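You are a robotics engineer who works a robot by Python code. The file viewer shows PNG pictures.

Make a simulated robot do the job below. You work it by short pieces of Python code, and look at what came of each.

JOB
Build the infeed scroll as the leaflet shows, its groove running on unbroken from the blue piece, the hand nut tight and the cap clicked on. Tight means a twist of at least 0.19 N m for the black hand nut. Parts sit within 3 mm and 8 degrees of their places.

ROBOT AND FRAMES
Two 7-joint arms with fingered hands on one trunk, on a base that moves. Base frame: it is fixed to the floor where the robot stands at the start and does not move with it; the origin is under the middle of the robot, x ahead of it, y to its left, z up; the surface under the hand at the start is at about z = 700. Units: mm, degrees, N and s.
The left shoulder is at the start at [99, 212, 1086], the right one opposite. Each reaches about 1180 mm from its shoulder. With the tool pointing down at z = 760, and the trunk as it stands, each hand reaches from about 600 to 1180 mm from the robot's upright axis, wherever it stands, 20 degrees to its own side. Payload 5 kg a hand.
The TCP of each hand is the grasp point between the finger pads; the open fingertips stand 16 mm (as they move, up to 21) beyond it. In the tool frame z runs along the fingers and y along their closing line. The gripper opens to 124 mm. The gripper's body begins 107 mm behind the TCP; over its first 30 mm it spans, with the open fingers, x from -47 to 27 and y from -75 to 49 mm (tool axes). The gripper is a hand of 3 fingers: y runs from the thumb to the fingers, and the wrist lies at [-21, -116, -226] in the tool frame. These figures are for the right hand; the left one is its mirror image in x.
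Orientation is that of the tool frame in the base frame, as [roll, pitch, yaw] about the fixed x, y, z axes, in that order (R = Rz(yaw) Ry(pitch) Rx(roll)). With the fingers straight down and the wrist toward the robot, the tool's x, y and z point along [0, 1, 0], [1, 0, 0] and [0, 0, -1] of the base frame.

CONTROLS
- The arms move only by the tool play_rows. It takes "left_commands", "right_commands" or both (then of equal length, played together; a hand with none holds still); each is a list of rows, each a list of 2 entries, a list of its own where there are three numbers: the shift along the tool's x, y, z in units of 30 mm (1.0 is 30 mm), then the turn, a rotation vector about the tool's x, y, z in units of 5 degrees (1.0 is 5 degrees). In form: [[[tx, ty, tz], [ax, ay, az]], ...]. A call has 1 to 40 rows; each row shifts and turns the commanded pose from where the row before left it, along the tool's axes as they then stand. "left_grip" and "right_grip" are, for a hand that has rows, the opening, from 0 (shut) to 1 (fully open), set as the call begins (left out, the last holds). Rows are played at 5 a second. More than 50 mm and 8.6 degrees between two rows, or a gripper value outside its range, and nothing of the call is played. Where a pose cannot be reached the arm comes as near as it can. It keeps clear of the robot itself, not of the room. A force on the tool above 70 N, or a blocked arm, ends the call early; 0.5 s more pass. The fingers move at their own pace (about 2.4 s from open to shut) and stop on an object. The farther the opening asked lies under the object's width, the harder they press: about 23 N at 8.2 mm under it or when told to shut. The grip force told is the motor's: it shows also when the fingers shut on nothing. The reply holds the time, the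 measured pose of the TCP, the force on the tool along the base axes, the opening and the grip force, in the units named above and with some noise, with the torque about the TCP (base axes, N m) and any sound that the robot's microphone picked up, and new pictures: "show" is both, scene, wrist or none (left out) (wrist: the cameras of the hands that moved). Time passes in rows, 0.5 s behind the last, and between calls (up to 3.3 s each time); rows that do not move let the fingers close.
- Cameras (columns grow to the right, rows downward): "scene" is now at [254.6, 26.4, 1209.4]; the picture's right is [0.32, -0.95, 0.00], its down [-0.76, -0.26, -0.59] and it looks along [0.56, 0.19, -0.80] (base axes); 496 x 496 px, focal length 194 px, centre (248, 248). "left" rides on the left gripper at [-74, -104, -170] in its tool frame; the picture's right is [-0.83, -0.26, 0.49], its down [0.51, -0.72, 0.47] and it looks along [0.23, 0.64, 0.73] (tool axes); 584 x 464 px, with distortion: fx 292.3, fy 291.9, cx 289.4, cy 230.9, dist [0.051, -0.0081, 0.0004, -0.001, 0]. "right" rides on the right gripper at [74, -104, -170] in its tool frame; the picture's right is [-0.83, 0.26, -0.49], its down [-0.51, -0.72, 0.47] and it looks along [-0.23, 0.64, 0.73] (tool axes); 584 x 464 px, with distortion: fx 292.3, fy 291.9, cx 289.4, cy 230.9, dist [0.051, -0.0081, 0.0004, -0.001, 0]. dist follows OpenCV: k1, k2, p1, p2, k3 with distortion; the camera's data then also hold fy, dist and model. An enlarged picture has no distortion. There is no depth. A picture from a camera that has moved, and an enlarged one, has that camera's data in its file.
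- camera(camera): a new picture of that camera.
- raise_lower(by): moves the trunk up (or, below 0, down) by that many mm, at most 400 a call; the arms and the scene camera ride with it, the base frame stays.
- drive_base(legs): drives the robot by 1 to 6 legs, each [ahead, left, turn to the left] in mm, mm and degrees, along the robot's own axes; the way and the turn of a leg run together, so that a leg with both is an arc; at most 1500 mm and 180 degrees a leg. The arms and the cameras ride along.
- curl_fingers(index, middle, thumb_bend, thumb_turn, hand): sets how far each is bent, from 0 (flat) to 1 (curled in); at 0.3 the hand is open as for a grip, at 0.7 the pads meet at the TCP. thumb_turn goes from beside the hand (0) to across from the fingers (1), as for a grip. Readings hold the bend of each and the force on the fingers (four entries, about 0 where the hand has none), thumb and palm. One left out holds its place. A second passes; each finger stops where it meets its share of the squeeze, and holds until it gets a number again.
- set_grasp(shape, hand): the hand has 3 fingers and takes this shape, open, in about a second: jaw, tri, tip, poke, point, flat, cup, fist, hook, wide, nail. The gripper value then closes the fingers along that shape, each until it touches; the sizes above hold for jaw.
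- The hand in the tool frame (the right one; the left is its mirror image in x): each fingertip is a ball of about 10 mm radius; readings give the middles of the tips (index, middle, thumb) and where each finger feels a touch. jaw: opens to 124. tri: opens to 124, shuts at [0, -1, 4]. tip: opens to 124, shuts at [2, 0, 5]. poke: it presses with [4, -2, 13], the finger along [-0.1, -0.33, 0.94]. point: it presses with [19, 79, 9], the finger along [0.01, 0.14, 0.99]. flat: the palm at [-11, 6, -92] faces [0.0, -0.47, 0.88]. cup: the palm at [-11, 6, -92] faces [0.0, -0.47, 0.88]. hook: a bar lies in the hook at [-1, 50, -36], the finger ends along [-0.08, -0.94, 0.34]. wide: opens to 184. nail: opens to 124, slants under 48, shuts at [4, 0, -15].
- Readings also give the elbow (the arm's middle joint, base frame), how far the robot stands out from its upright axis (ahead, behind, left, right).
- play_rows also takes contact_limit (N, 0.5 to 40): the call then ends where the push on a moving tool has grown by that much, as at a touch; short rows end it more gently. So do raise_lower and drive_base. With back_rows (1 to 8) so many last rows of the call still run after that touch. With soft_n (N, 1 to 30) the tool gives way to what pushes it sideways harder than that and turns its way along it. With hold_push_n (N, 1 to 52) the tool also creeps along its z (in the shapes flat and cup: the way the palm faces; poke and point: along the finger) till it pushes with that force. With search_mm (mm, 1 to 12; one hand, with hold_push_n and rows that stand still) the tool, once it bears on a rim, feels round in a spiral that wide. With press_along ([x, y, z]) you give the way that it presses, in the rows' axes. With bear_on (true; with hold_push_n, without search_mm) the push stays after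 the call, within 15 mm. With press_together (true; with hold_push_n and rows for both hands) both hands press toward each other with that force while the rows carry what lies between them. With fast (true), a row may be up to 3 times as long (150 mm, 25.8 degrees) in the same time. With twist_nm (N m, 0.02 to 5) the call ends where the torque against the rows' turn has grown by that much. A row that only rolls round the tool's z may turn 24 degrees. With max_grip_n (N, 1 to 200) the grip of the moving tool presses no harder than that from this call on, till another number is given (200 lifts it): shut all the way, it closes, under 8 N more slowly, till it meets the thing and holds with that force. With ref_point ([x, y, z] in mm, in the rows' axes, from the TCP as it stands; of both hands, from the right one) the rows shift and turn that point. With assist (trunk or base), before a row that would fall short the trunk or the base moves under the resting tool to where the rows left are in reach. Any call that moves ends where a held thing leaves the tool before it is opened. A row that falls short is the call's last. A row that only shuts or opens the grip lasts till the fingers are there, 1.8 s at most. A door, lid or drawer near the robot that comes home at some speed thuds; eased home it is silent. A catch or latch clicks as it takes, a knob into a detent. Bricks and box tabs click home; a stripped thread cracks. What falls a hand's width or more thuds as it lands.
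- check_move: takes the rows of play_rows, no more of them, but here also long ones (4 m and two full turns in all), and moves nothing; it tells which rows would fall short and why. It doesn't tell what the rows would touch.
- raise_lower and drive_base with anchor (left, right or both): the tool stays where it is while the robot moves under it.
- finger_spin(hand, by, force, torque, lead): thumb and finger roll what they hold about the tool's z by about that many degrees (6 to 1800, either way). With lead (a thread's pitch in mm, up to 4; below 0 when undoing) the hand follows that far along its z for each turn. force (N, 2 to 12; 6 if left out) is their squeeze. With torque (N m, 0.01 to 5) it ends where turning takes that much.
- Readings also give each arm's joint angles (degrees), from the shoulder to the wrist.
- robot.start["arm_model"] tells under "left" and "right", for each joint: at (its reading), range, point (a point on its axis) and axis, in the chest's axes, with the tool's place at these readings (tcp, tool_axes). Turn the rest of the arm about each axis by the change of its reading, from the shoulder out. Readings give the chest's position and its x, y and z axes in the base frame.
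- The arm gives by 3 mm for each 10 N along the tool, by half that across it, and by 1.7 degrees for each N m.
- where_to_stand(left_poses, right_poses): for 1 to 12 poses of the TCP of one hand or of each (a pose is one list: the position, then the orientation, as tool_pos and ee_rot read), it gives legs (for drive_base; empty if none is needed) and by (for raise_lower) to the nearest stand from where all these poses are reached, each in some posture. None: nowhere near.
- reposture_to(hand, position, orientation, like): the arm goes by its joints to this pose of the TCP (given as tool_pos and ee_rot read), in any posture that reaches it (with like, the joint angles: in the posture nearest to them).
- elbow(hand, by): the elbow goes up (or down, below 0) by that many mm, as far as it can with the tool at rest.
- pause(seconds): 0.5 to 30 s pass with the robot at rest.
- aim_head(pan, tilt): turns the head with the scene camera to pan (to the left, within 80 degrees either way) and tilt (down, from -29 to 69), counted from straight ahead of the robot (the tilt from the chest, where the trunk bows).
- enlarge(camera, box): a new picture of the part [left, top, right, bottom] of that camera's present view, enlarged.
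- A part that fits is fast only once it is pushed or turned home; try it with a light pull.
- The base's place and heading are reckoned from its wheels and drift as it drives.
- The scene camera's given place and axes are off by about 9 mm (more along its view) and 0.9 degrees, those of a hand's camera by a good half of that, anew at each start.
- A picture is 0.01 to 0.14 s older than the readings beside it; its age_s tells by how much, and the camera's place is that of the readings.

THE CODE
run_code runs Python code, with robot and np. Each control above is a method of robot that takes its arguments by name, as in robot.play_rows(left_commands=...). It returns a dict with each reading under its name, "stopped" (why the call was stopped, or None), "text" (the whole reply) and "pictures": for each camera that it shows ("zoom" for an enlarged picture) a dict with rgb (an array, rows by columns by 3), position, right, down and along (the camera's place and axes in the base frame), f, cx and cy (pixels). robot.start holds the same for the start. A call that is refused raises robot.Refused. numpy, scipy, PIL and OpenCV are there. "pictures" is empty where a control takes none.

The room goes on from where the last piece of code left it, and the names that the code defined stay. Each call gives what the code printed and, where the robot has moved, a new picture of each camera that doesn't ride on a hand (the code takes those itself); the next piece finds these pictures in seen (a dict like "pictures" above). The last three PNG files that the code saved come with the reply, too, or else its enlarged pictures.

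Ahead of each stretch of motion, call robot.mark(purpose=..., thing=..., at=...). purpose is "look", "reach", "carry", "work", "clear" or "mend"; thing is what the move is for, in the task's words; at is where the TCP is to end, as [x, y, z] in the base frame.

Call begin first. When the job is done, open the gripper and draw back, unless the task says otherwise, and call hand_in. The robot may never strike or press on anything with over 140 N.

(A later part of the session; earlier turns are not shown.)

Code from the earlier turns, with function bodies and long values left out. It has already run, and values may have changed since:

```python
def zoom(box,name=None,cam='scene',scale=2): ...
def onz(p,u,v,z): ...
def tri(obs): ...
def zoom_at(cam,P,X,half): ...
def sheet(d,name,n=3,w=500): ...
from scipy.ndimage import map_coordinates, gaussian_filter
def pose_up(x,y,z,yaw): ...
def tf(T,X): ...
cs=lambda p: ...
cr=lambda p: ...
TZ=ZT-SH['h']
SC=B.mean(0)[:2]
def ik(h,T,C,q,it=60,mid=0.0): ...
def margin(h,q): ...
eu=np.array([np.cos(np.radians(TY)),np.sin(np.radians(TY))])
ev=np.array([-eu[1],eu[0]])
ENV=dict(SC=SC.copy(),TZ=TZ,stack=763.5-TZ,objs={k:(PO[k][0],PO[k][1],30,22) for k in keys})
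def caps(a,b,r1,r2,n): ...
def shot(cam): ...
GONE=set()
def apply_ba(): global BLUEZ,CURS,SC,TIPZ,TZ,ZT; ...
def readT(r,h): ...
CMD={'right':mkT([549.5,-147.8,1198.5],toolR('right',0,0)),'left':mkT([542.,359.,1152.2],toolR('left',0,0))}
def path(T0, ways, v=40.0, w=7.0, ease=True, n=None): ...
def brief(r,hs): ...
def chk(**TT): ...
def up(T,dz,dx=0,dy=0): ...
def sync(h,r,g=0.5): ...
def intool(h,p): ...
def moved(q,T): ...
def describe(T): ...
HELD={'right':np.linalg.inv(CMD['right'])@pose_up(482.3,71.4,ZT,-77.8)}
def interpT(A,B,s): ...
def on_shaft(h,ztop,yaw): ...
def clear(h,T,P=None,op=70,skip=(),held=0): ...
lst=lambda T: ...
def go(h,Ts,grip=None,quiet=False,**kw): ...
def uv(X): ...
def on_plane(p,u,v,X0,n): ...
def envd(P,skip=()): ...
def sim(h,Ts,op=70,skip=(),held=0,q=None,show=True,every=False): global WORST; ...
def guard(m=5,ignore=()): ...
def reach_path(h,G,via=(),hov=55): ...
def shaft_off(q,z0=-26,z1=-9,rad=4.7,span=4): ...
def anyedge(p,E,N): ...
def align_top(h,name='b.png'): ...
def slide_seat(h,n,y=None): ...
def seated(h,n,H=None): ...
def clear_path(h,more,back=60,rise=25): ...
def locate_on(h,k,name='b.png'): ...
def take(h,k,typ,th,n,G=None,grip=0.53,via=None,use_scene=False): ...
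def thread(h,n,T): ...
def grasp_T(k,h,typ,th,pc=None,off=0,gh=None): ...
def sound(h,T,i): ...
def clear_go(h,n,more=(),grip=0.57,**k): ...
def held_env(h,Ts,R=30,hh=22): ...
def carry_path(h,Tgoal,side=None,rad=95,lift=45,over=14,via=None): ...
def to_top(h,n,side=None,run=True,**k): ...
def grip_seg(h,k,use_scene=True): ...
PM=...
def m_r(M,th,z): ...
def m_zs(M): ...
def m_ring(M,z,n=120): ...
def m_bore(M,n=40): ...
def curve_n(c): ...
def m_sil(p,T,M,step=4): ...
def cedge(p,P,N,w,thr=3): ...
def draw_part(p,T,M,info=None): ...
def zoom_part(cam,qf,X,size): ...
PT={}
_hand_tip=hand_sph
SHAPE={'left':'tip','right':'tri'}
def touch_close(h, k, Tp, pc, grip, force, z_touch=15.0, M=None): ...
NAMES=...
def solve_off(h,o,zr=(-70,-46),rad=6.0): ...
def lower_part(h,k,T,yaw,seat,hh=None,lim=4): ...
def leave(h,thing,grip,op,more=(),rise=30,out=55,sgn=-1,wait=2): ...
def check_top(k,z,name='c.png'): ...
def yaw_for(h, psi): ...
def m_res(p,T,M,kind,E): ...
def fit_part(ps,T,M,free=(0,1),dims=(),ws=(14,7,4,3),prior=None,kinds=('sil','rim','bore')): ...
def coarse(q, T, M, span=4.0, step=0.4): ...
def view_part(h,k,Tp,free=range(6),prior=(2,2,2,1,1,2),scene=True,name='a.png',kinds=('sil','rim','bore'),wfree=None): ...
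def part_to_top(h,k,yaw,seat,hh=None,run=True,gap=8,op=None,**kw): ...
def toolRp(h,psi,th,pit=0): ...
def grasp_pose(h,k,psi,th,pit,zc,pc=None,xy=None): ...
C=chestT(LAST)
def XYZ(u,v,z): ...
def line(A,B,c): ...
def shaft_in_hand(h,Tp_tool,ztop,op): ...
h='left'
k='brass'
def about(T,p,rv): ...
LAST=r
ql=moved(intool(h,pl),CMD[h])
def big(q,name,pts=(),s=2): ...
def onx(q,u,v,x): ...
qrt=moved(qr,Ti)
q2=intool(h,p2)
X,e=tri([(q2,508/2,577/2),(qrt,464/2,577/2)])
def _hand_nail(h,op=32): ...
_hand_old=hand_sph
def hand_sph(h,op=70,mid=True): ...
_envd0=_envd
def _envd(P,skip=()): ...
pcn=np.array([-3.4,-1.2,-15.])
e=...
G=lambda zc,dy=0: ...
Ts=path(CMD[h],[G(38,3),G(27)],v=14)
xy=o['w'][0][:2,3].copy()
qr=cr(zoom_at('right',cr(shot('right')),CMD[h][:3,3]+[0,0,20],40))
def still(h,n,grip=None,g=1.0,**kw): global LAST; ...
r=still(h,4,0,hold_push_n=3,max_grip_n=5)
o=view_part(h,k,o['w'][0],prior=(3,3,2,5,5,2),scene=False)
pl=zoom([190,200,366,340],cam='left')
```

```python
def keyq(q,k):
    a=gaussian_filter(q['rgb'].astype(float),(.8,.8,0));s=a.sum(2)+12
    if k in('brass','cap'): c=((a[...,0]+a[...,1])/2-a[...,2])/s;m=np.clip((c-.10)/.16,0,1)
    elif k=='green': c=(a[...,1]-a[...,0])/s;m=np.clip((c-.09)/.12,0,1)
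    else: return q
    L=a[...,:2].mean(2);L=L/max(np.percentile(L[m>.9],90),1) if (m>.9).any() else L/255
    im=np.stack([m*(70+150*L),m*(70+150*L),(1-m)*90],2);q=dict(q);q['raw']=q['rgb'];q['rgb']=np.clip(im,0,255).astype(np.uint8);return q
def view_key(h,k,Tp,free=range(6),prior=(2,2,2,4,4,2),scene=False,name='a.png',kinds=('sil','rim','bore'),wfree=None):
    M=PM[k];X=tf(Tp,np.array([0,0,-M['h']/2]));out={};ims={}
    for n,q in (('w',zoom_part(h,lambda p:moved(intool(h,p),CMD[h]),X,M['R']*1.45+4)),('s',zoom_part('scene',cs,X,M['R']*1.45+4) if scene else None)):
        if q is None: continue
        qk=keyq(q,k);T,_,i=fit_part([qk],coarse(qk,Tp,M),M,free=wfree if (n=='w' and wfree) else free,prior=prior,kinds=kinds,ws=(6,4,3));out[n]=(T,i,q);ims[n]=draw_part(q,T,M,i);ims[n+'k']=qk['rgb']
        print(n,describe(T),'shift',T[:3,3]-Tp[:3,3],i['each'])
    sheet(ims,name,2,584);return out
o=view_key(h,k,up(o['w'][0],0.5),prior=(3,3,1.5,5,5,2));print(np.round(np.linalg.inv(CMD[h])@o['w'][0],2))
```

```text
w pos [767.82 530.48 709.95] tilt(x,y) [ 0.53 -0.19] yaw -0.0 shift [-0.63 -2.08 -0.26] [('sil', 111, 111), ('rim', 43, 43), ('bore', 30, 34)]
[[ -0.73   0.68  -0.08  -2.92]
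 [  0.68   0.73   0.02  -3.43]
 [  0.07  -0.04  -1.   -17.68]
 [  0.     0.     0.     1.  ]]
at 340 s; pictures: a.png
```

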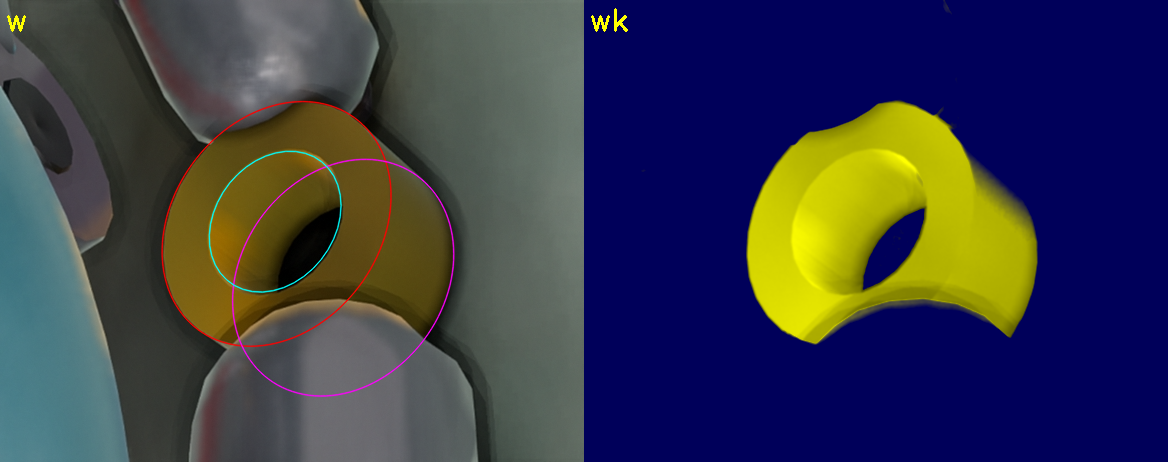

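```python
Tp=o['w'][0].copy();HELD[h]=np.linalg.inv(CMD[h])@Tp;GONE.add(k);H0=HELD[h].copy()
robot.mark(purpose='carry',thing=NAMES[k],at=lst(on_shaft(h,1053,yaw_for(h,-60))))
T0=CMD[h].copy();r=go(h,[up(T0,4),up(T0,12)]);sync(h,r,0.4)
print(r.get('left_touch'))
if not r['stopped']:
    o=view_key(h,k,CMD[h]@HELD[h],prior=(2,2,2,8,8,2));H1=np.linalg.inv(CMD[h])@o['w'][0];print(np.round(H1,2))
pl=zoom([190,200,366,340],cam='left');big(moved(intool(h,pl),CMD[h]),'b.png')
```

```text
t 340.9 stopped: None
left pos [768.2, 535.0, 704.4] err [-0.94  0.64  0.23] [-0.07  0.07 -0.01] F [-1.0, 0.6, 0.0] M [0.0, 0.04, 0.02] open 15.2 grip 5.0
   tips [[-7.4, 16.4, -14.8], [11.8, -4.3, -68.7], [-1.6, -20.2, -16.9]] ff [4.4, 0.0, 0.1, 0.0, 4.4, 0.1] q [87.0, 49.9, -45.6, 76.4, 31.2, -75.3, 66.7] el [229.4, 560.7, 902.0]
  >> left joints allow a turn about the tool's z of: [120.0, -90.0]
[[-5.9, 7.5, -15.2], None, [-1.2, -12.0, -16.5]]
w pos [767.44 530.92 720.64] tilt(x,y) [0.35 0.44] yaw -0.0 shift [-0.02  0.17 -1.4 ] [('sil', 106, 106), ('rim', 51, 51), ('bore', 15, 22)]
[[ -0.73   0.68  -0.07  -2.69]
 [  0.68   0.73   0.03  -3.34]
 [  0.07  -0.03  -1.   -16.28]
 [  0.     0.     0.     1.  ]]
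at 341 s; pictures: scene, a.png, b.png
```

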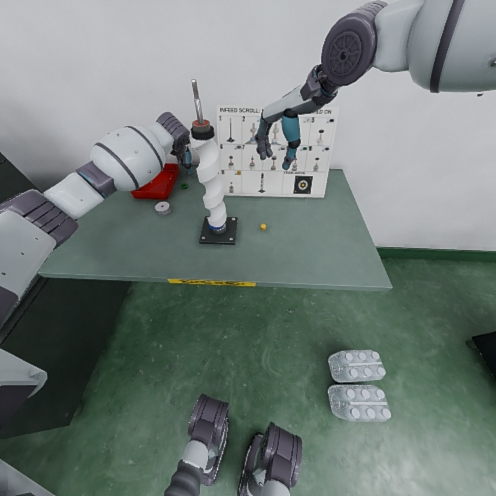

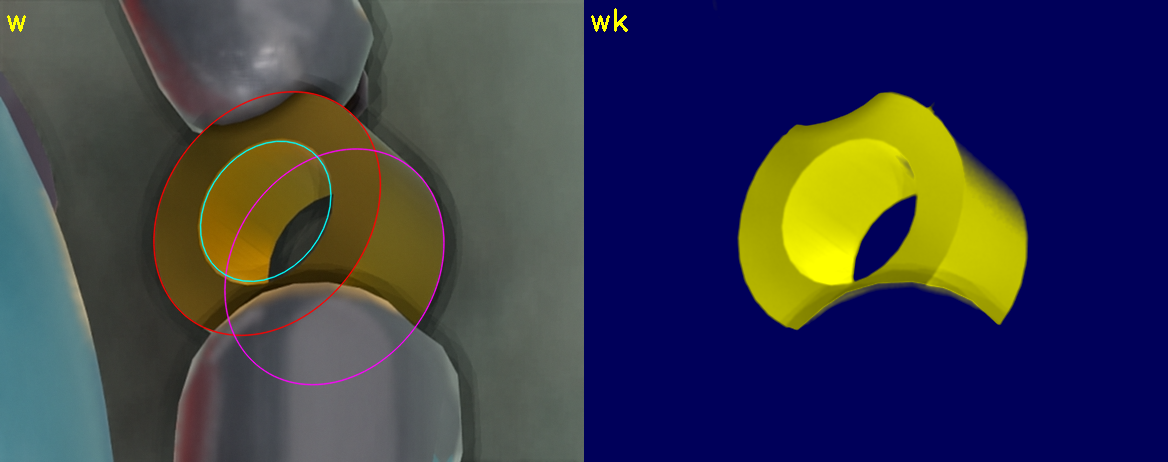

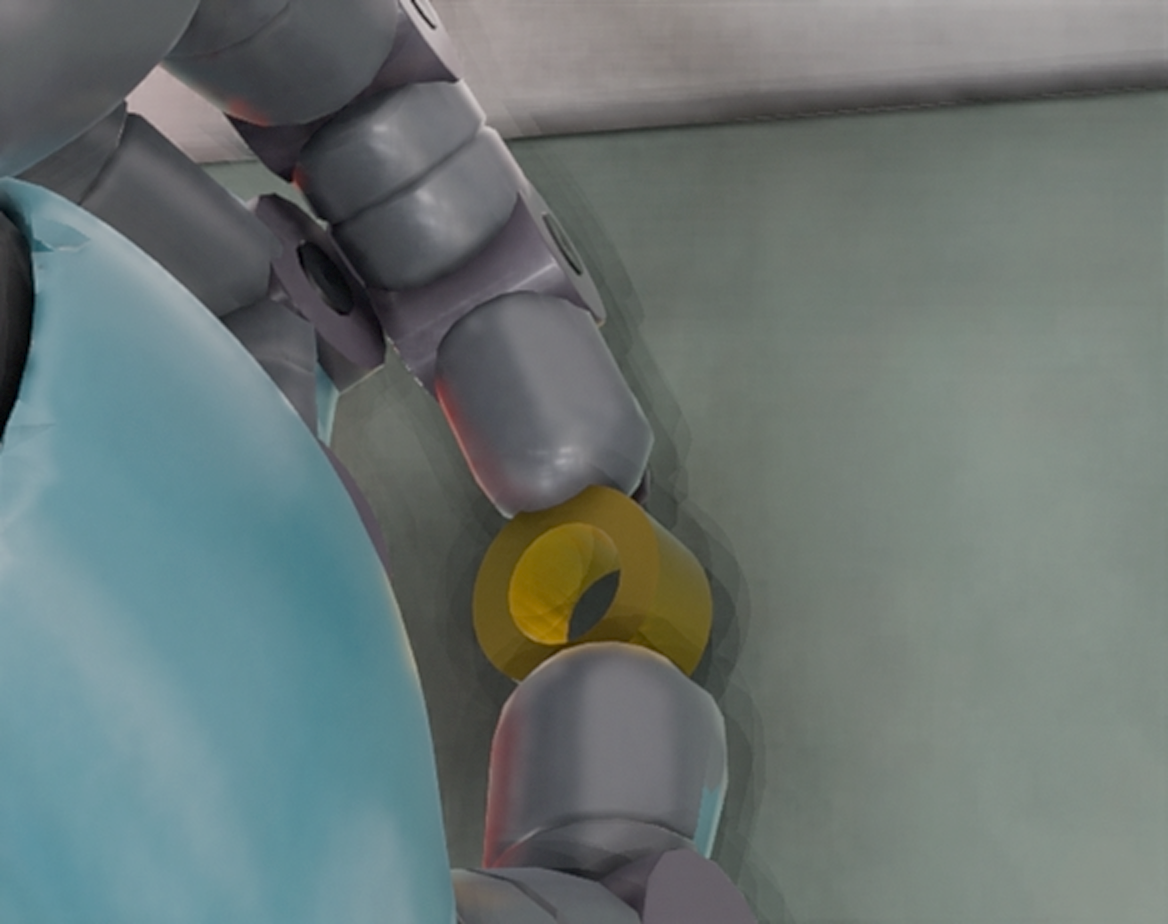

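```python
r=robot.pause(seconds=1.0);LAST=r;brief(r,[h]);print(r.get('left_touch'))
o=view_key(h,k,CMD[h]@H1,prior=(2,2,2,8,8,2));H2=np.linalg.inv(CMD[h])@o['w'][0];print(np.round(H2,2))
```

```text
t 341.9 stopped: None
left pos [768.4, 535.0, 703.9] err [-0.36  0.38 -0.36] [-0.04  0.04 -0.  ] F [-1.0, 0.8, -1.4] M [0.02, -0.06, 0.0] open 15.1 grip 5.1
   tips [[-7.4, 16.4, -14.8], [12.8, -2.7, -68.3], [-1.6, -20.2, -16.9]] ff [4.6, 0.0, 0.0, 0.1, 4.4, 0.0] q [87.0, 49.9, -45.6, 76.4, 31.2, -75.3, 66.6] el [229.4, 560.7, 902.0]
[[-5.4, 8.0, -15.0], None, [-1.0, -11.9, -16.5]]
w pos [767.45 530.85 720.72] tilt(x,y) [0.32 0.44] yaw -0.0 shift [ 0.02 -0.07  0.08] [('sil', 107, 107), ('rim', 49, 49), ('bore', 15, 24)]
[[ -0.73   0.68  -0.07  -2.76]
 [  0.68   0.73   0.03  -3.38]
 [  0.07  -0.03  -1.   -16.36]
 [  0.     0.     0.     1.  ]]
at 342 s; pictures: scene, a.png
```

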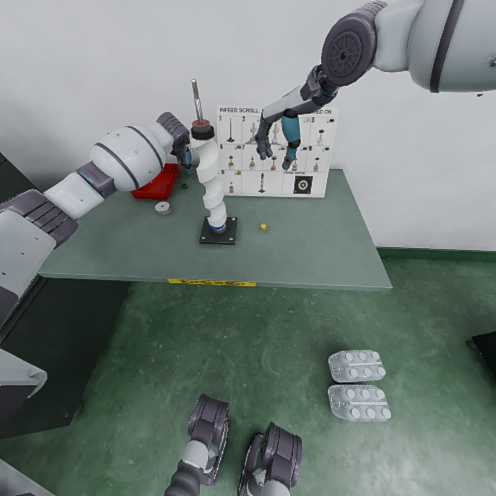

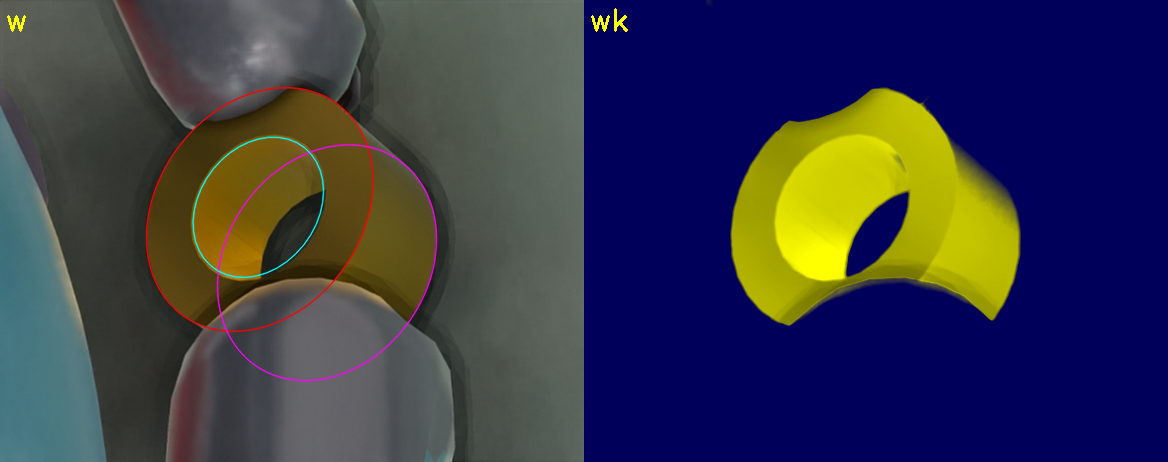

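```python
HELD[h]=H2.copy();yaw=yaw_for(h,-60)
Tg=on_shaft(h,TIPZ+8+12,yaw);T0=CMD[h].copy()
W1=up(T0,22,*(-eu*5-ev*3));W2=interpT(T0,Tg,0.10);W2[:3,3]=T0[:3,3]+np.r_[-eu*35-ev*8,85]
d=T0[:2,3]-Tg[:2,3];d/=np.linalg.norm(d)
W3=interpT(T0,Tg,0.86);W3[:3,3]=Tg[:3,3]+np.r_[d*100,8];W4=interpT(T0,Tg,0.985);W4[:3,3]=Tg[:3,3]+np.r_[d*22,10]
Ts=[up(T0,5,*(-eu*1))]+path(up(T0,5,*(-eu*1)),[W1,W2,W3,W4,Tg],v=36,w=7)
q=sim(h,Ts,op=16,every=False);he=held_env(h,Ts,10.5,12)
dn=[on_shaft(h,z,yaw) for z in np.linspace(TIPZ,1053,5)];W_=list(WORST);sim(h,dn,op=16,skip=('stack',),q=q);t=chk(left=Ts+dn)
print(np.round([np.linalg.norm(b[:3,3]-a[:3,3]) for a,b in zip([T0]+Ts[:-1],Ts)]))
```

```text
left 20 rows; margin 22 q [114  61 -41 109 108 -91  -7] [(4, ('tray', 'hand'), 0), (9, ('wall', 'hand'), 0), (11, ('shaft', 'tip'), 19), (25, ('leaf', 'cam'), 0), (39, ('tray', 'tip'), 2)]
held part: [(11, 'shaft', 19), (34, 'tray', 0), (53, 'nut', 1), (60, 'wall', 0)]
left 5 rows; margin 26 q [107  65 -44 113 106 -82 -11] [(-5, ('shaft', 'tip'), 0), (99, ('table', 'tip'), 0), (307, ('leaf', 'hand'), 4)]
every row is in reach
left fingertips at the last pose, as now bent (base frame): [[503.0, 245.0, 1050.0], [512.0, 273.0, 1102.0], [489.0, 278.0, 1051.0]]
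[ 5. 17. 35. 35. 35. 35. 35. 35. 35. 35. 35. 35. 35. 35. 35. 34. 35. 35. 21.  9.]
at 342 s; pictures: scene
```

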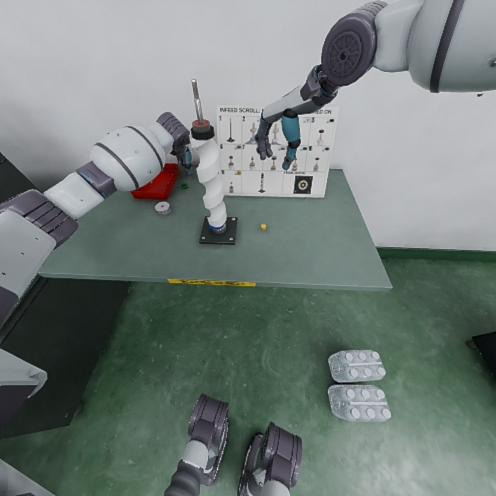

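```python
r=go(h,Ts);print(r.get('left_touch'))
assert not r['stopped']
o=view_key(h,k,CMD[h]@HELD[h],prior=(2,2,2,3,3,2),scene=True)
T=solve_off(h,o,zr=(-62,-42))
```

```text
t 346.4 stopped: None
left pos [500.2, 258.5, 1113.0] err [ 1.58 -3.39 -0.83] [ 0.34 -0.19  0.29] F [-0.4, 0.6, 0.3] M [0.02, 0.0, 0.04] open 14.9 grip 4.8
   tips [[-5.2, 15.3, -14.2], [12.8, -2.7, -68.3], [-4.1, -20.1, -16.7]] ff [3.9, 0.0, 0.1, 0.0, 3.8, 0.1] q [106.9, 55.6, -30.5, 109.2, 103.1, -96.9, -5.1] el [235.7, 598.2, 1022.8]
  >> left joints allow a turn about the tool's z of: [110.0, -130.0]
[[-5.8, 8.3, -15.4], None, [-2.4, -12.5, -16.2]]
w pos [ 496.07  263.32 1128.28] tilt(x,y) [ 0.05 -0.79] yaw -107.1 shift [ 0.76 -1.05 -1.96] [('sil', 106, 111), ('rim', 50, 50), ('bore', 5, 8)]
s pos [ 498.6   262.48 1128.74] tilt(x,y) [-0.09 -1.  ] yaw -107.1 shift [ 3.28 -1.9  -1.5 ] [('sil', 60, 61), ('rim', 24, 24), ('bore', 37, 37)]
scene: shaft 0.05 w 8.7  lateral -3.37 | wrist: shaft 3.20 w 12.3 lateral -3.75 -> offset [-0.26 -4.1 ] scene alone [ 3.28 -1.9 ]
used pos [ 495.06  260.28 1129.49] tilt(x,y) [-0.02 -0.89] yaw -107.1
at 346 s; pictures: scene, a.png, b.png
```

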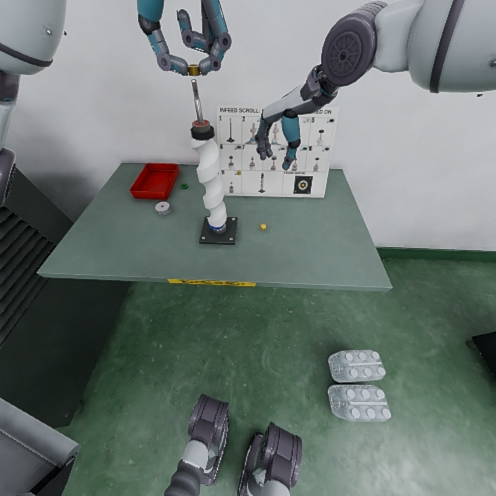

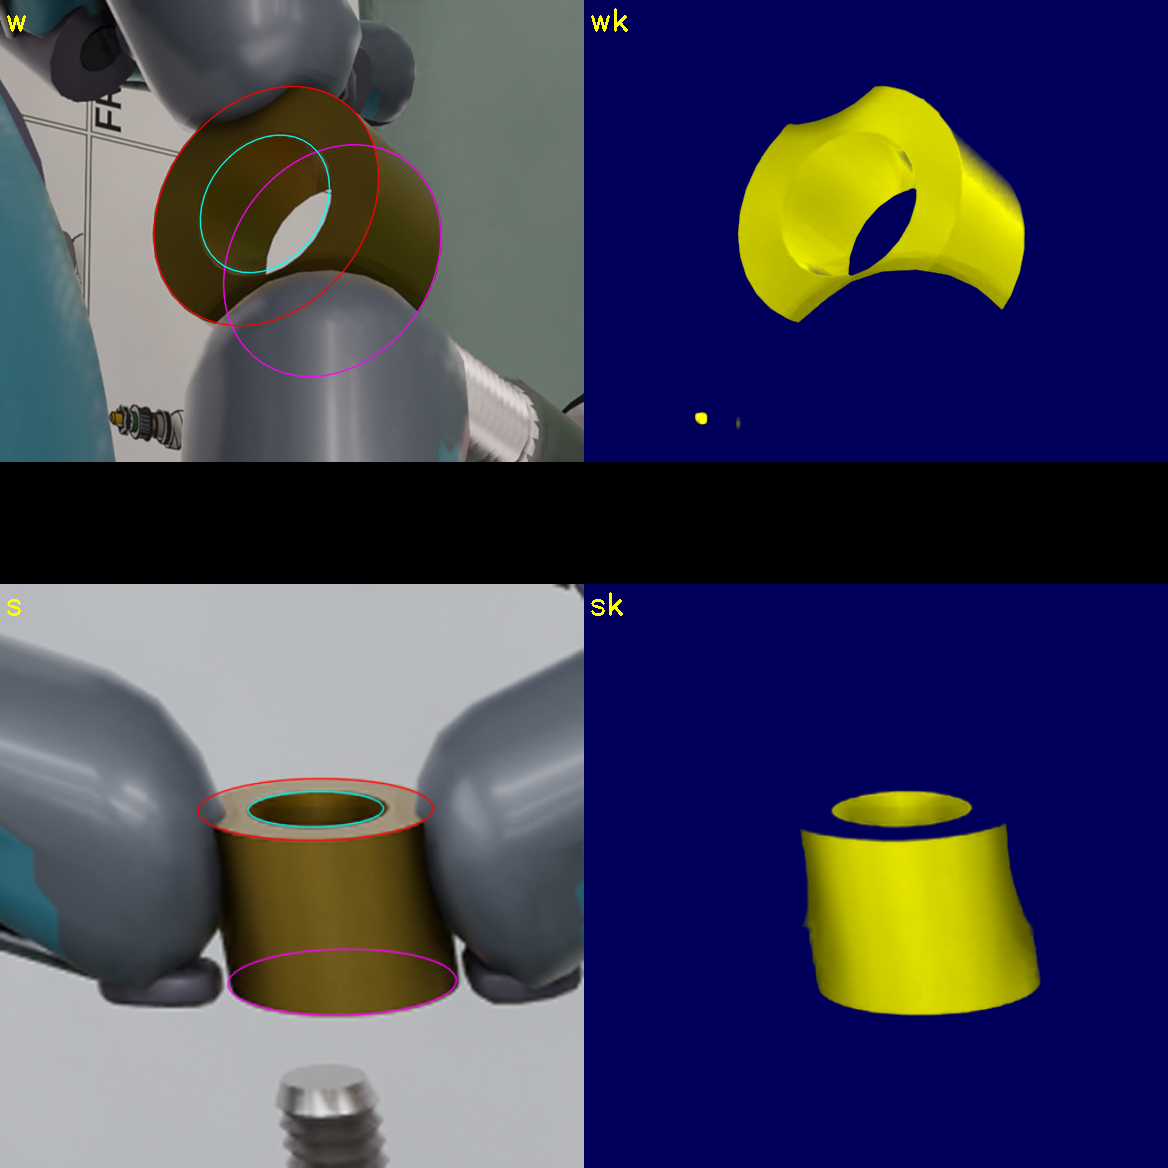

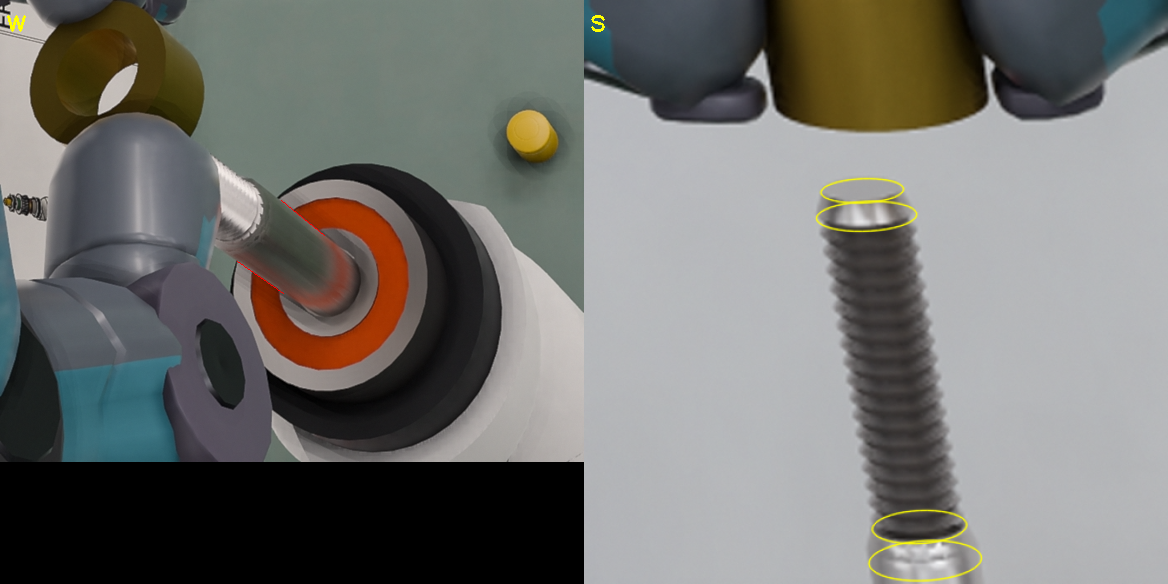

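```python
HELD[h]=np.linalg.inv(CMD[h])@T
T1=on_shaft(h,TIPZ+4+12,yaw);r=go(h,[interpT(CMD[h],T1,.6),T1])
o=view_key(h,k,CMD[h]@HELD[h],prior=(2,2,2,2,2,2),scene=True)
T=solve_off(h,o,zr=(-62,-42))
```

```text
t 347.2 stopped: None
left pos [501.5, 264.0, 1108.0] err [ 2.63 -1.75 -2.55] [0.19 0.   0.05] F [-0.7, -0.3, 0.0] M [0.01, 0.01, 0.0] open 14.9 grip 5.2
   tips [[-5.2, 15.3, -14.2], [12.8, -2.7, -68.3], [-4.1, -20.1, -16.7]] ff [3.9, 0.1, 0.1, 0.1, 3.8, 0.0] q [106.1, 56.6, -30.5, 108.9, 104.2, -95.6, -6.0] el [228.7, 599.9, 1021.6]
  >> left joints allow a turn about the tool's z of: [110.0, -130.0]
w pos [ 496.44  267.34 1124.84] tilt(x,y) [0.   0.07] yaw -107.1 shift [ 1.13  2.97 -1.4 ] [('sil', 112, 114), ('rim', 47, 48), ('bore', 4, 7)]
s pos [ 499.28  267.03 1125.09] tilt(x,y) [-0.22  0.76] yaw -107.1 shift [ 3.97  2.65 -1.15] [('sil', 63, 64), ('rim', 25, 25), ('bore', 37, 38)]
scene: shaft 0.15 w 8.7  lateral 0.07 | wrist: shaft 2.30 w 12.3 lateral 0.81 -> offset [0.76 0.53] scene alone [3.97 2.65]
used pos [ 496.07  264.91 1125.81] tilt(x,y) [-0.11  0.41] yaw -107.1
at 347 s; pictures: scene, a.png, b.png
```

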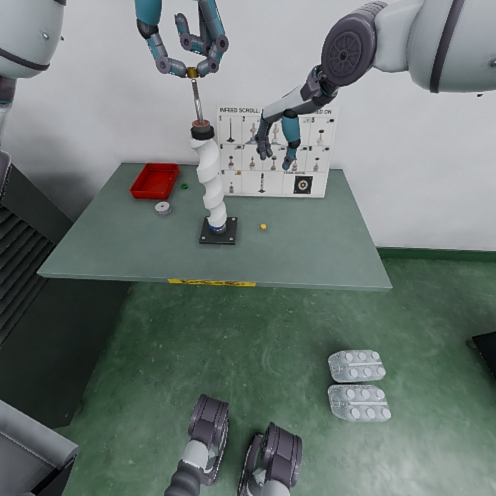

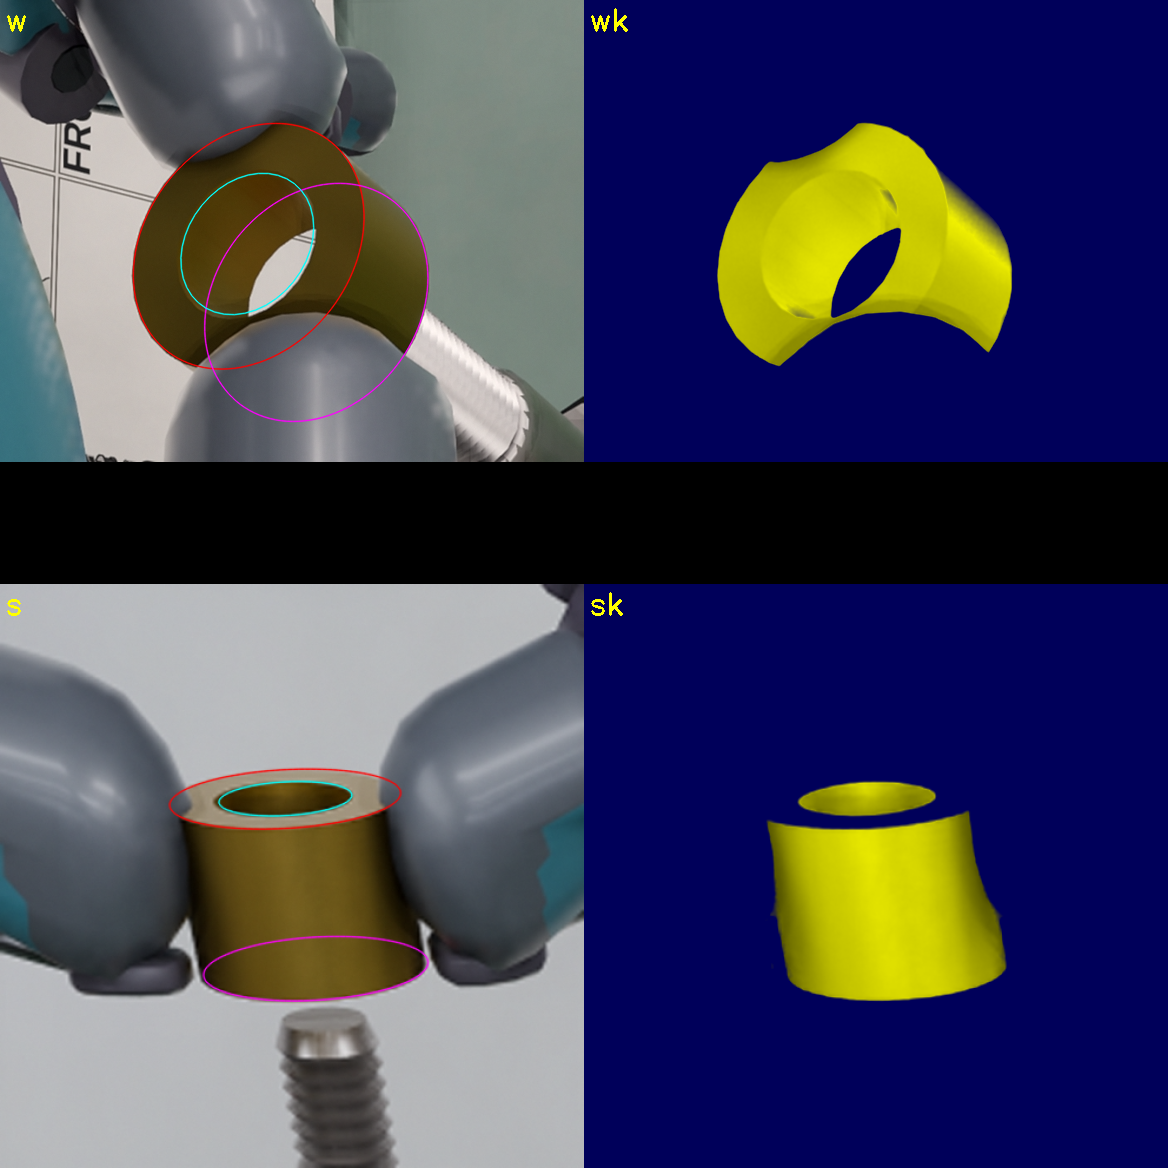

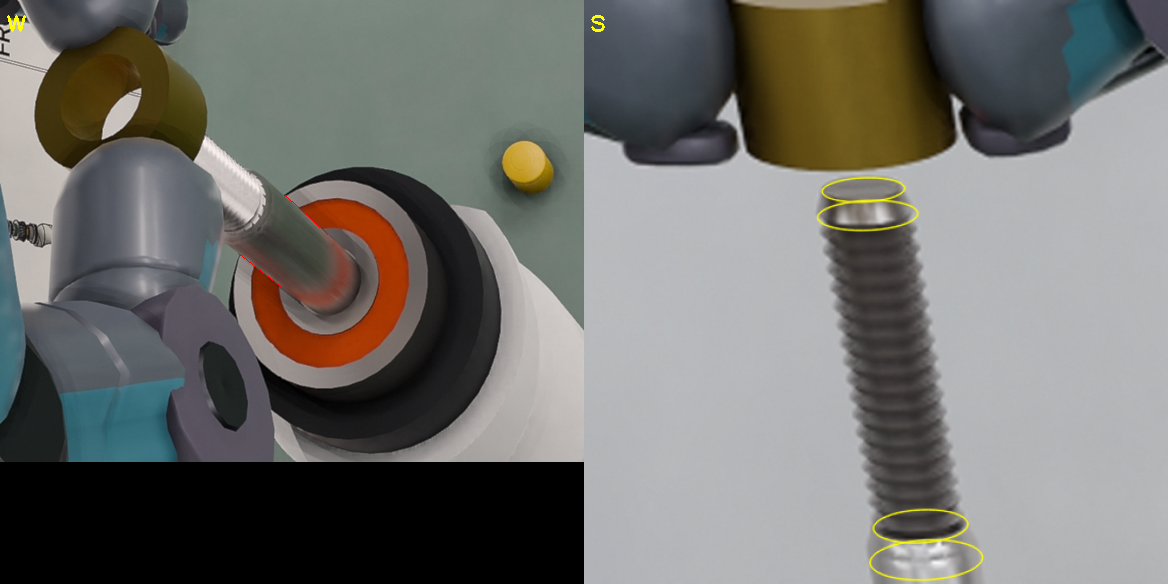

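```python
T2=pose_up(SC[0]+0.55,SC[1]+0.38,T[2,3],yaw);HELD[h]=np.linalg.inv(CMD[h])@T2
zs=[TIPZ+1.5,TIPZ-8,TIPZ-25,TIPZ-45,1041+3,1041-4]
r=go(h,[on_shaft(h,z+12,yaw) for z in zs],contact_limit=2.5)
print('bottom at',(CMD[h]@HELD[h])[2,3]-12,r.get('left_touch'))
q=zoom_part('scene',cs,np.r_[SC,1068],52);big(q,'a.png')
```

```text
t 351.1 stopped: stopped in row 6 (left hand): the force on the tool changed by as much as was asked; the commanded pose now lies on the row's line, as far along as the tool got
left pos [500.0, 264.1, 1034.8] err [ 1.68 -1.27  1.06] [ 0.1  -0.05  0.36] F [0.7, -0.4, 0.2] M [0.01, -0.01, 0.02] open 15.0 grip 4.8
   tips [[-5.2, 15.3, -14.2], [12.8, -2.7, -68.3], [-3.0, -20.0, -17.7]] ff [4.2, 0.1, 0.1, 0.0, 4.4, 0.1] q [96.8, 59.8, -29.6, 113.1, 101.7, -89.3, -9.0] el [194.5, 617.2, 987.9]
  >> left joints allow a turn about the tool's z of: [160.0, -180.0]
  >> stopped in row 6 (left hand): the force on the tool changed by as much as was asked; the commanded pose now lies on the row's line, as far along as the tool got
bottom at 1038.0577104792605 [[-6.3, 8.6, -15.8], None, [-1.1, -11.0, -15.5]]
at 351 s; pictures: scene, a.png
```

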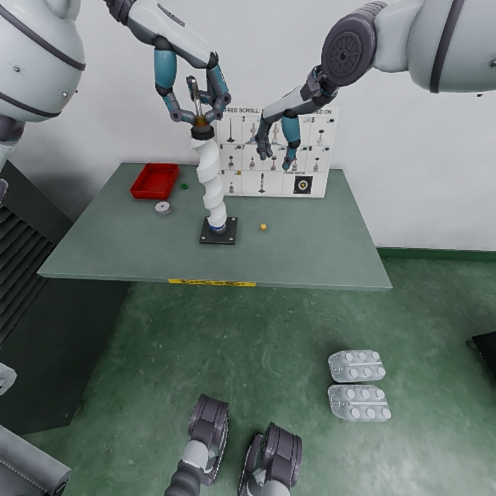

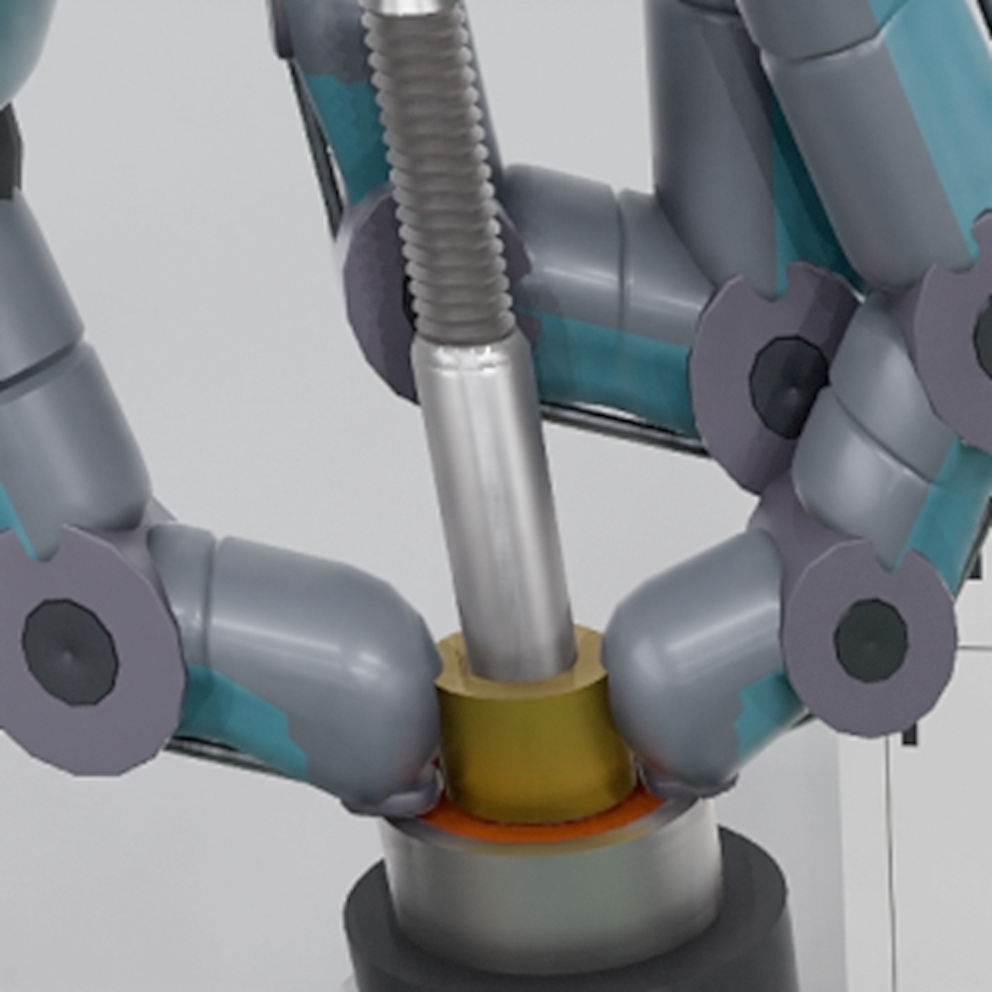

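```python
q=zoom_part('scene',cs,PT['pul'][:3,3]-[0,0,10],42);big(q,'a.png');print(PM['pul'],PM['green'],PM['nut'],PM.get('cap'))
z=zoom([216,140,336,200],'b.png',scale=2.4)
```

```text
{'R': 25, 'h': 20, 'b': 6.13, 'waist': 2.0} {'R': 15, 'h': 8, 'b': 6.05} {'R': 19, 'h': 11, 'b': 5.3, 'star': 2.0} {'R': 8.6, 'h': 14.5, 'b': 0}
at 351 s; pictures: a.png, b.png
```

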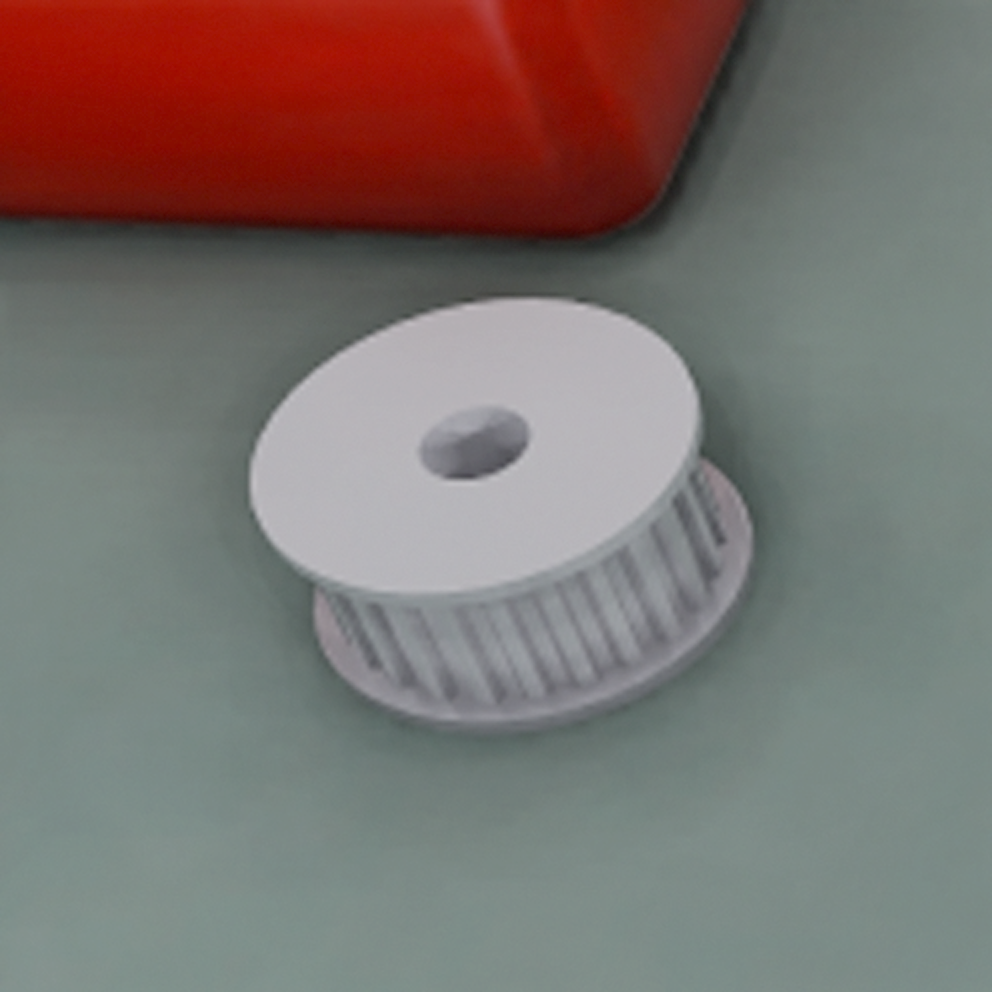

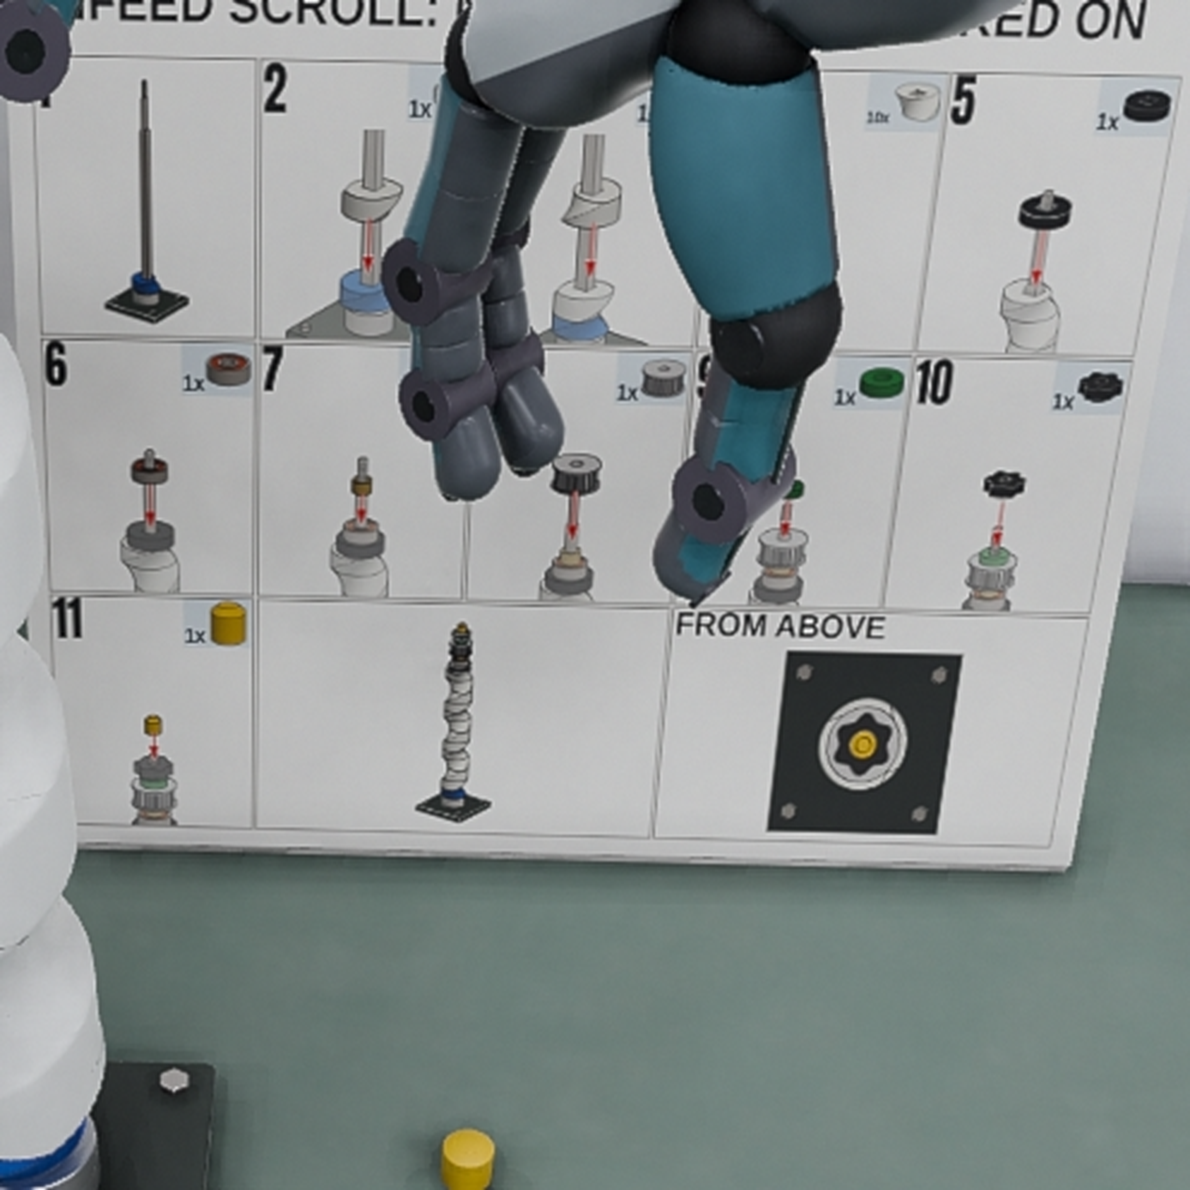

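```python
STK=1053.;ENV['stack']=1029-TZ
T0=CMD[h].copy();x=T0[:3,0][:2]/np.linalg.norm(T0[:3,0][:2])
k='pul';PCT=np.array([-0.5,-1.3,4.2])
Tg=grasp_pose(h,k,-58,7,-2,13.5,pc=PCT);pre=up(Tg,30)
Tm=interpT(T0,Tg,.3);Tm[:3,3]=[556,385,1010]
Ts=[T0]*2+path(T0,[up(T0,7,*(x*3)),up(T0,16,*(x*52)),Tm],v=34);sim(h,Ts,op=30);print(WORST)
SHAPE[h]='tip';W=interpT(Tm,pre,.9);W[:3,3]=pre[:3,3]+[4,-12,60];Ts2=path(Tm,[W,pre]);sim(h,[Tm],op=124);sim(h,Ts2,op=100);sim(h,[pre,Tg],op=60,skip=('pul',));SHAPE[h]='nail'
t=chk(left=Ts+Ts2+[Tg])
print(shaft_in_hand('left',np.linalg.inv(Tg)@PT[k],1073,44))
for T_ in Ts[:6]: print(np.round(tf(np.linalg.inv(T_),np.r_[SC,1060]),1))
```

```text
left 9 rows; margin 25 q [ 99  66 -36  98 107 -88 -27] [(-1, ('shaft', 'hand'), 0), (7, ('shaft', 'tip'), 2), (9, ('stack', 'tip'), 0), (99, ('table', 'tip'), 0)]
[(-1, ('shaft', 'hand'), 0), (7, ('shaft', 'tip'), 2), (9, ('stack', 'tip'), 0), (99, ('table', 'tip'), 0)]
left 1 rows; margin 23 q [ 95  63 -29  98 104 -91 -26] [(66, ('stack', 'tip'), 0), (85, ('shaft', 'hand'), 0), (99, ('table', 'tip'), 0)]
left 9 rows; margin 25 q [ 64  74 -29  91 111 -71 -53] [(29, ('pul', 'tip'), 8), (42, ('tray', 'hand'), 8), (66, ('tray', 'tip'), 6), (67, ('table', 'hand'), 8), (70, ('stack', 'hand'), 0)]
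left 2 rows; margin 43 q [ 60  71 -25  90 108 -71 -54] [(23, ('tray', 'hand'), 1), (36, ('table', 'hand'), 1), (94, ('green', 'hand'), 1)]
every row is in reach
left fingertips at the last pose, as now bent (base frame): [[529.0, 489.0, 735.0], [538.0, 519.0, 786.0], [512.0, 521.0, 737.0]]
(np.float64(3.5), np.float64(1096.0), array([  6.,   2., -27.,   2.]))
[ -5.    0.3 -24.9]
[ -5.    0.3 -24.9]
[-15.   -0.  -15.7]
[-43.8  -0.3  -8.1]
[-66.3  12.8 -10.7]
[-84.1  34.6 -19.9]
at 351 s; pictures: scene
```

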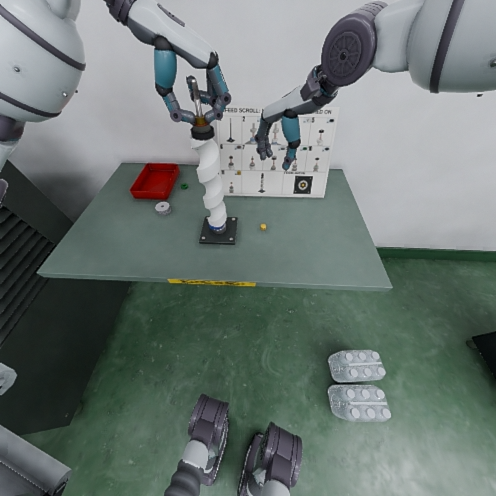

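```python
robot.mark(purpose='clear',thing=NAMES['brass'],at=lst(Tm))
r=go(h,Ts[1:],30/124,max_grip_n=200);assert not r['stopped'];sync(h,r,0.6)
ENV['stack']=STK-TZ
robot.mark(purpose='reach',thing=NAMES[k],at=lst(Tg))
r=robot.set_grasp(shape='tip',hand=h);LAST=r;SHAPE[h]='tip'
Ts2=path(CMD[h],[W,pre]);r=go(h,Ts2,60/124);sync(h,r,0.5)
o=view_part(h,k,PT[k],free=(0,1),prior=None,scene=True,kinds=('rim','bore'))
Tb_=check_top('brass',1053)
```

```text
t 353.9 stopped: None
left pos [555.4, 383.9, 1011.5] err [-0.6 -1.1  1.5] [ 0.27 -0.28 -0.09] F [-0.3, 0.1, 0.0] M [-0.01, -0.06, -0.03] open 30.3 grip 0.0
   tips [[-3.8, 24.9, -13.3], [11.8, -3.9, -57.4], [-3.4, -25.3, -17.7]] ff [0.0, 0.0, 0.0, 0.1, 0.0, 0.0] q [94.3, 62.6, -28.2, 97.7, 103.2, -92.1, -26.0] el [175.5, 625.0, 991.9]
  >> left joints allow a turn about the tool's z of: [130.0, -200.0]
t 357.3 stopped: None
left pos [522.2, 503.5, 749.2] err [-0.29 -0.45  1.04] [-0.  -0.  -0.1] F [0.4, -0.4, 0.6] M [0.01, 0.03, 0.0] open 60.2 grip 0.1
   tips [[-0.7, 39.4, 5.1], [12.7, -3.8, -57.9], [-1.0, -40.5, 3.0]] ff [0.0, 0.0, 0.0, 0.0, 0.0, 0.0] q [62.4, 72.9, -25.6, 91.2, 109.3, -71.9, -52.2] el [56.2, 663.5, 960.0]
  >> left joints allow a turn about the tool's z of: [130.0, -200.0]
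w pos [520.1  505.18 720.51] tilt(x,y) [0. 0.] yaw 0.0 shift [-0.92  0.79  0.  ] [('rim', 60, 63), ('bore', 40, 40)]
s pos [521.03 504.39 720.51] tilt(x,y) [0. 0.] yaw 0.0 shift [0.01 0.   0.  ] [('rim', 62, 70), ('bore', 40, 40)]
brass on the shaft: pos [ 495.54  264.87 1052.77] tilt(x,y) [0.14 0.11] yaw 16.6 dz -0.23 [('sil', 65, 78), ('rim', 54, 56)]
at 357 s; pictures: scene, a.png, c.png
```

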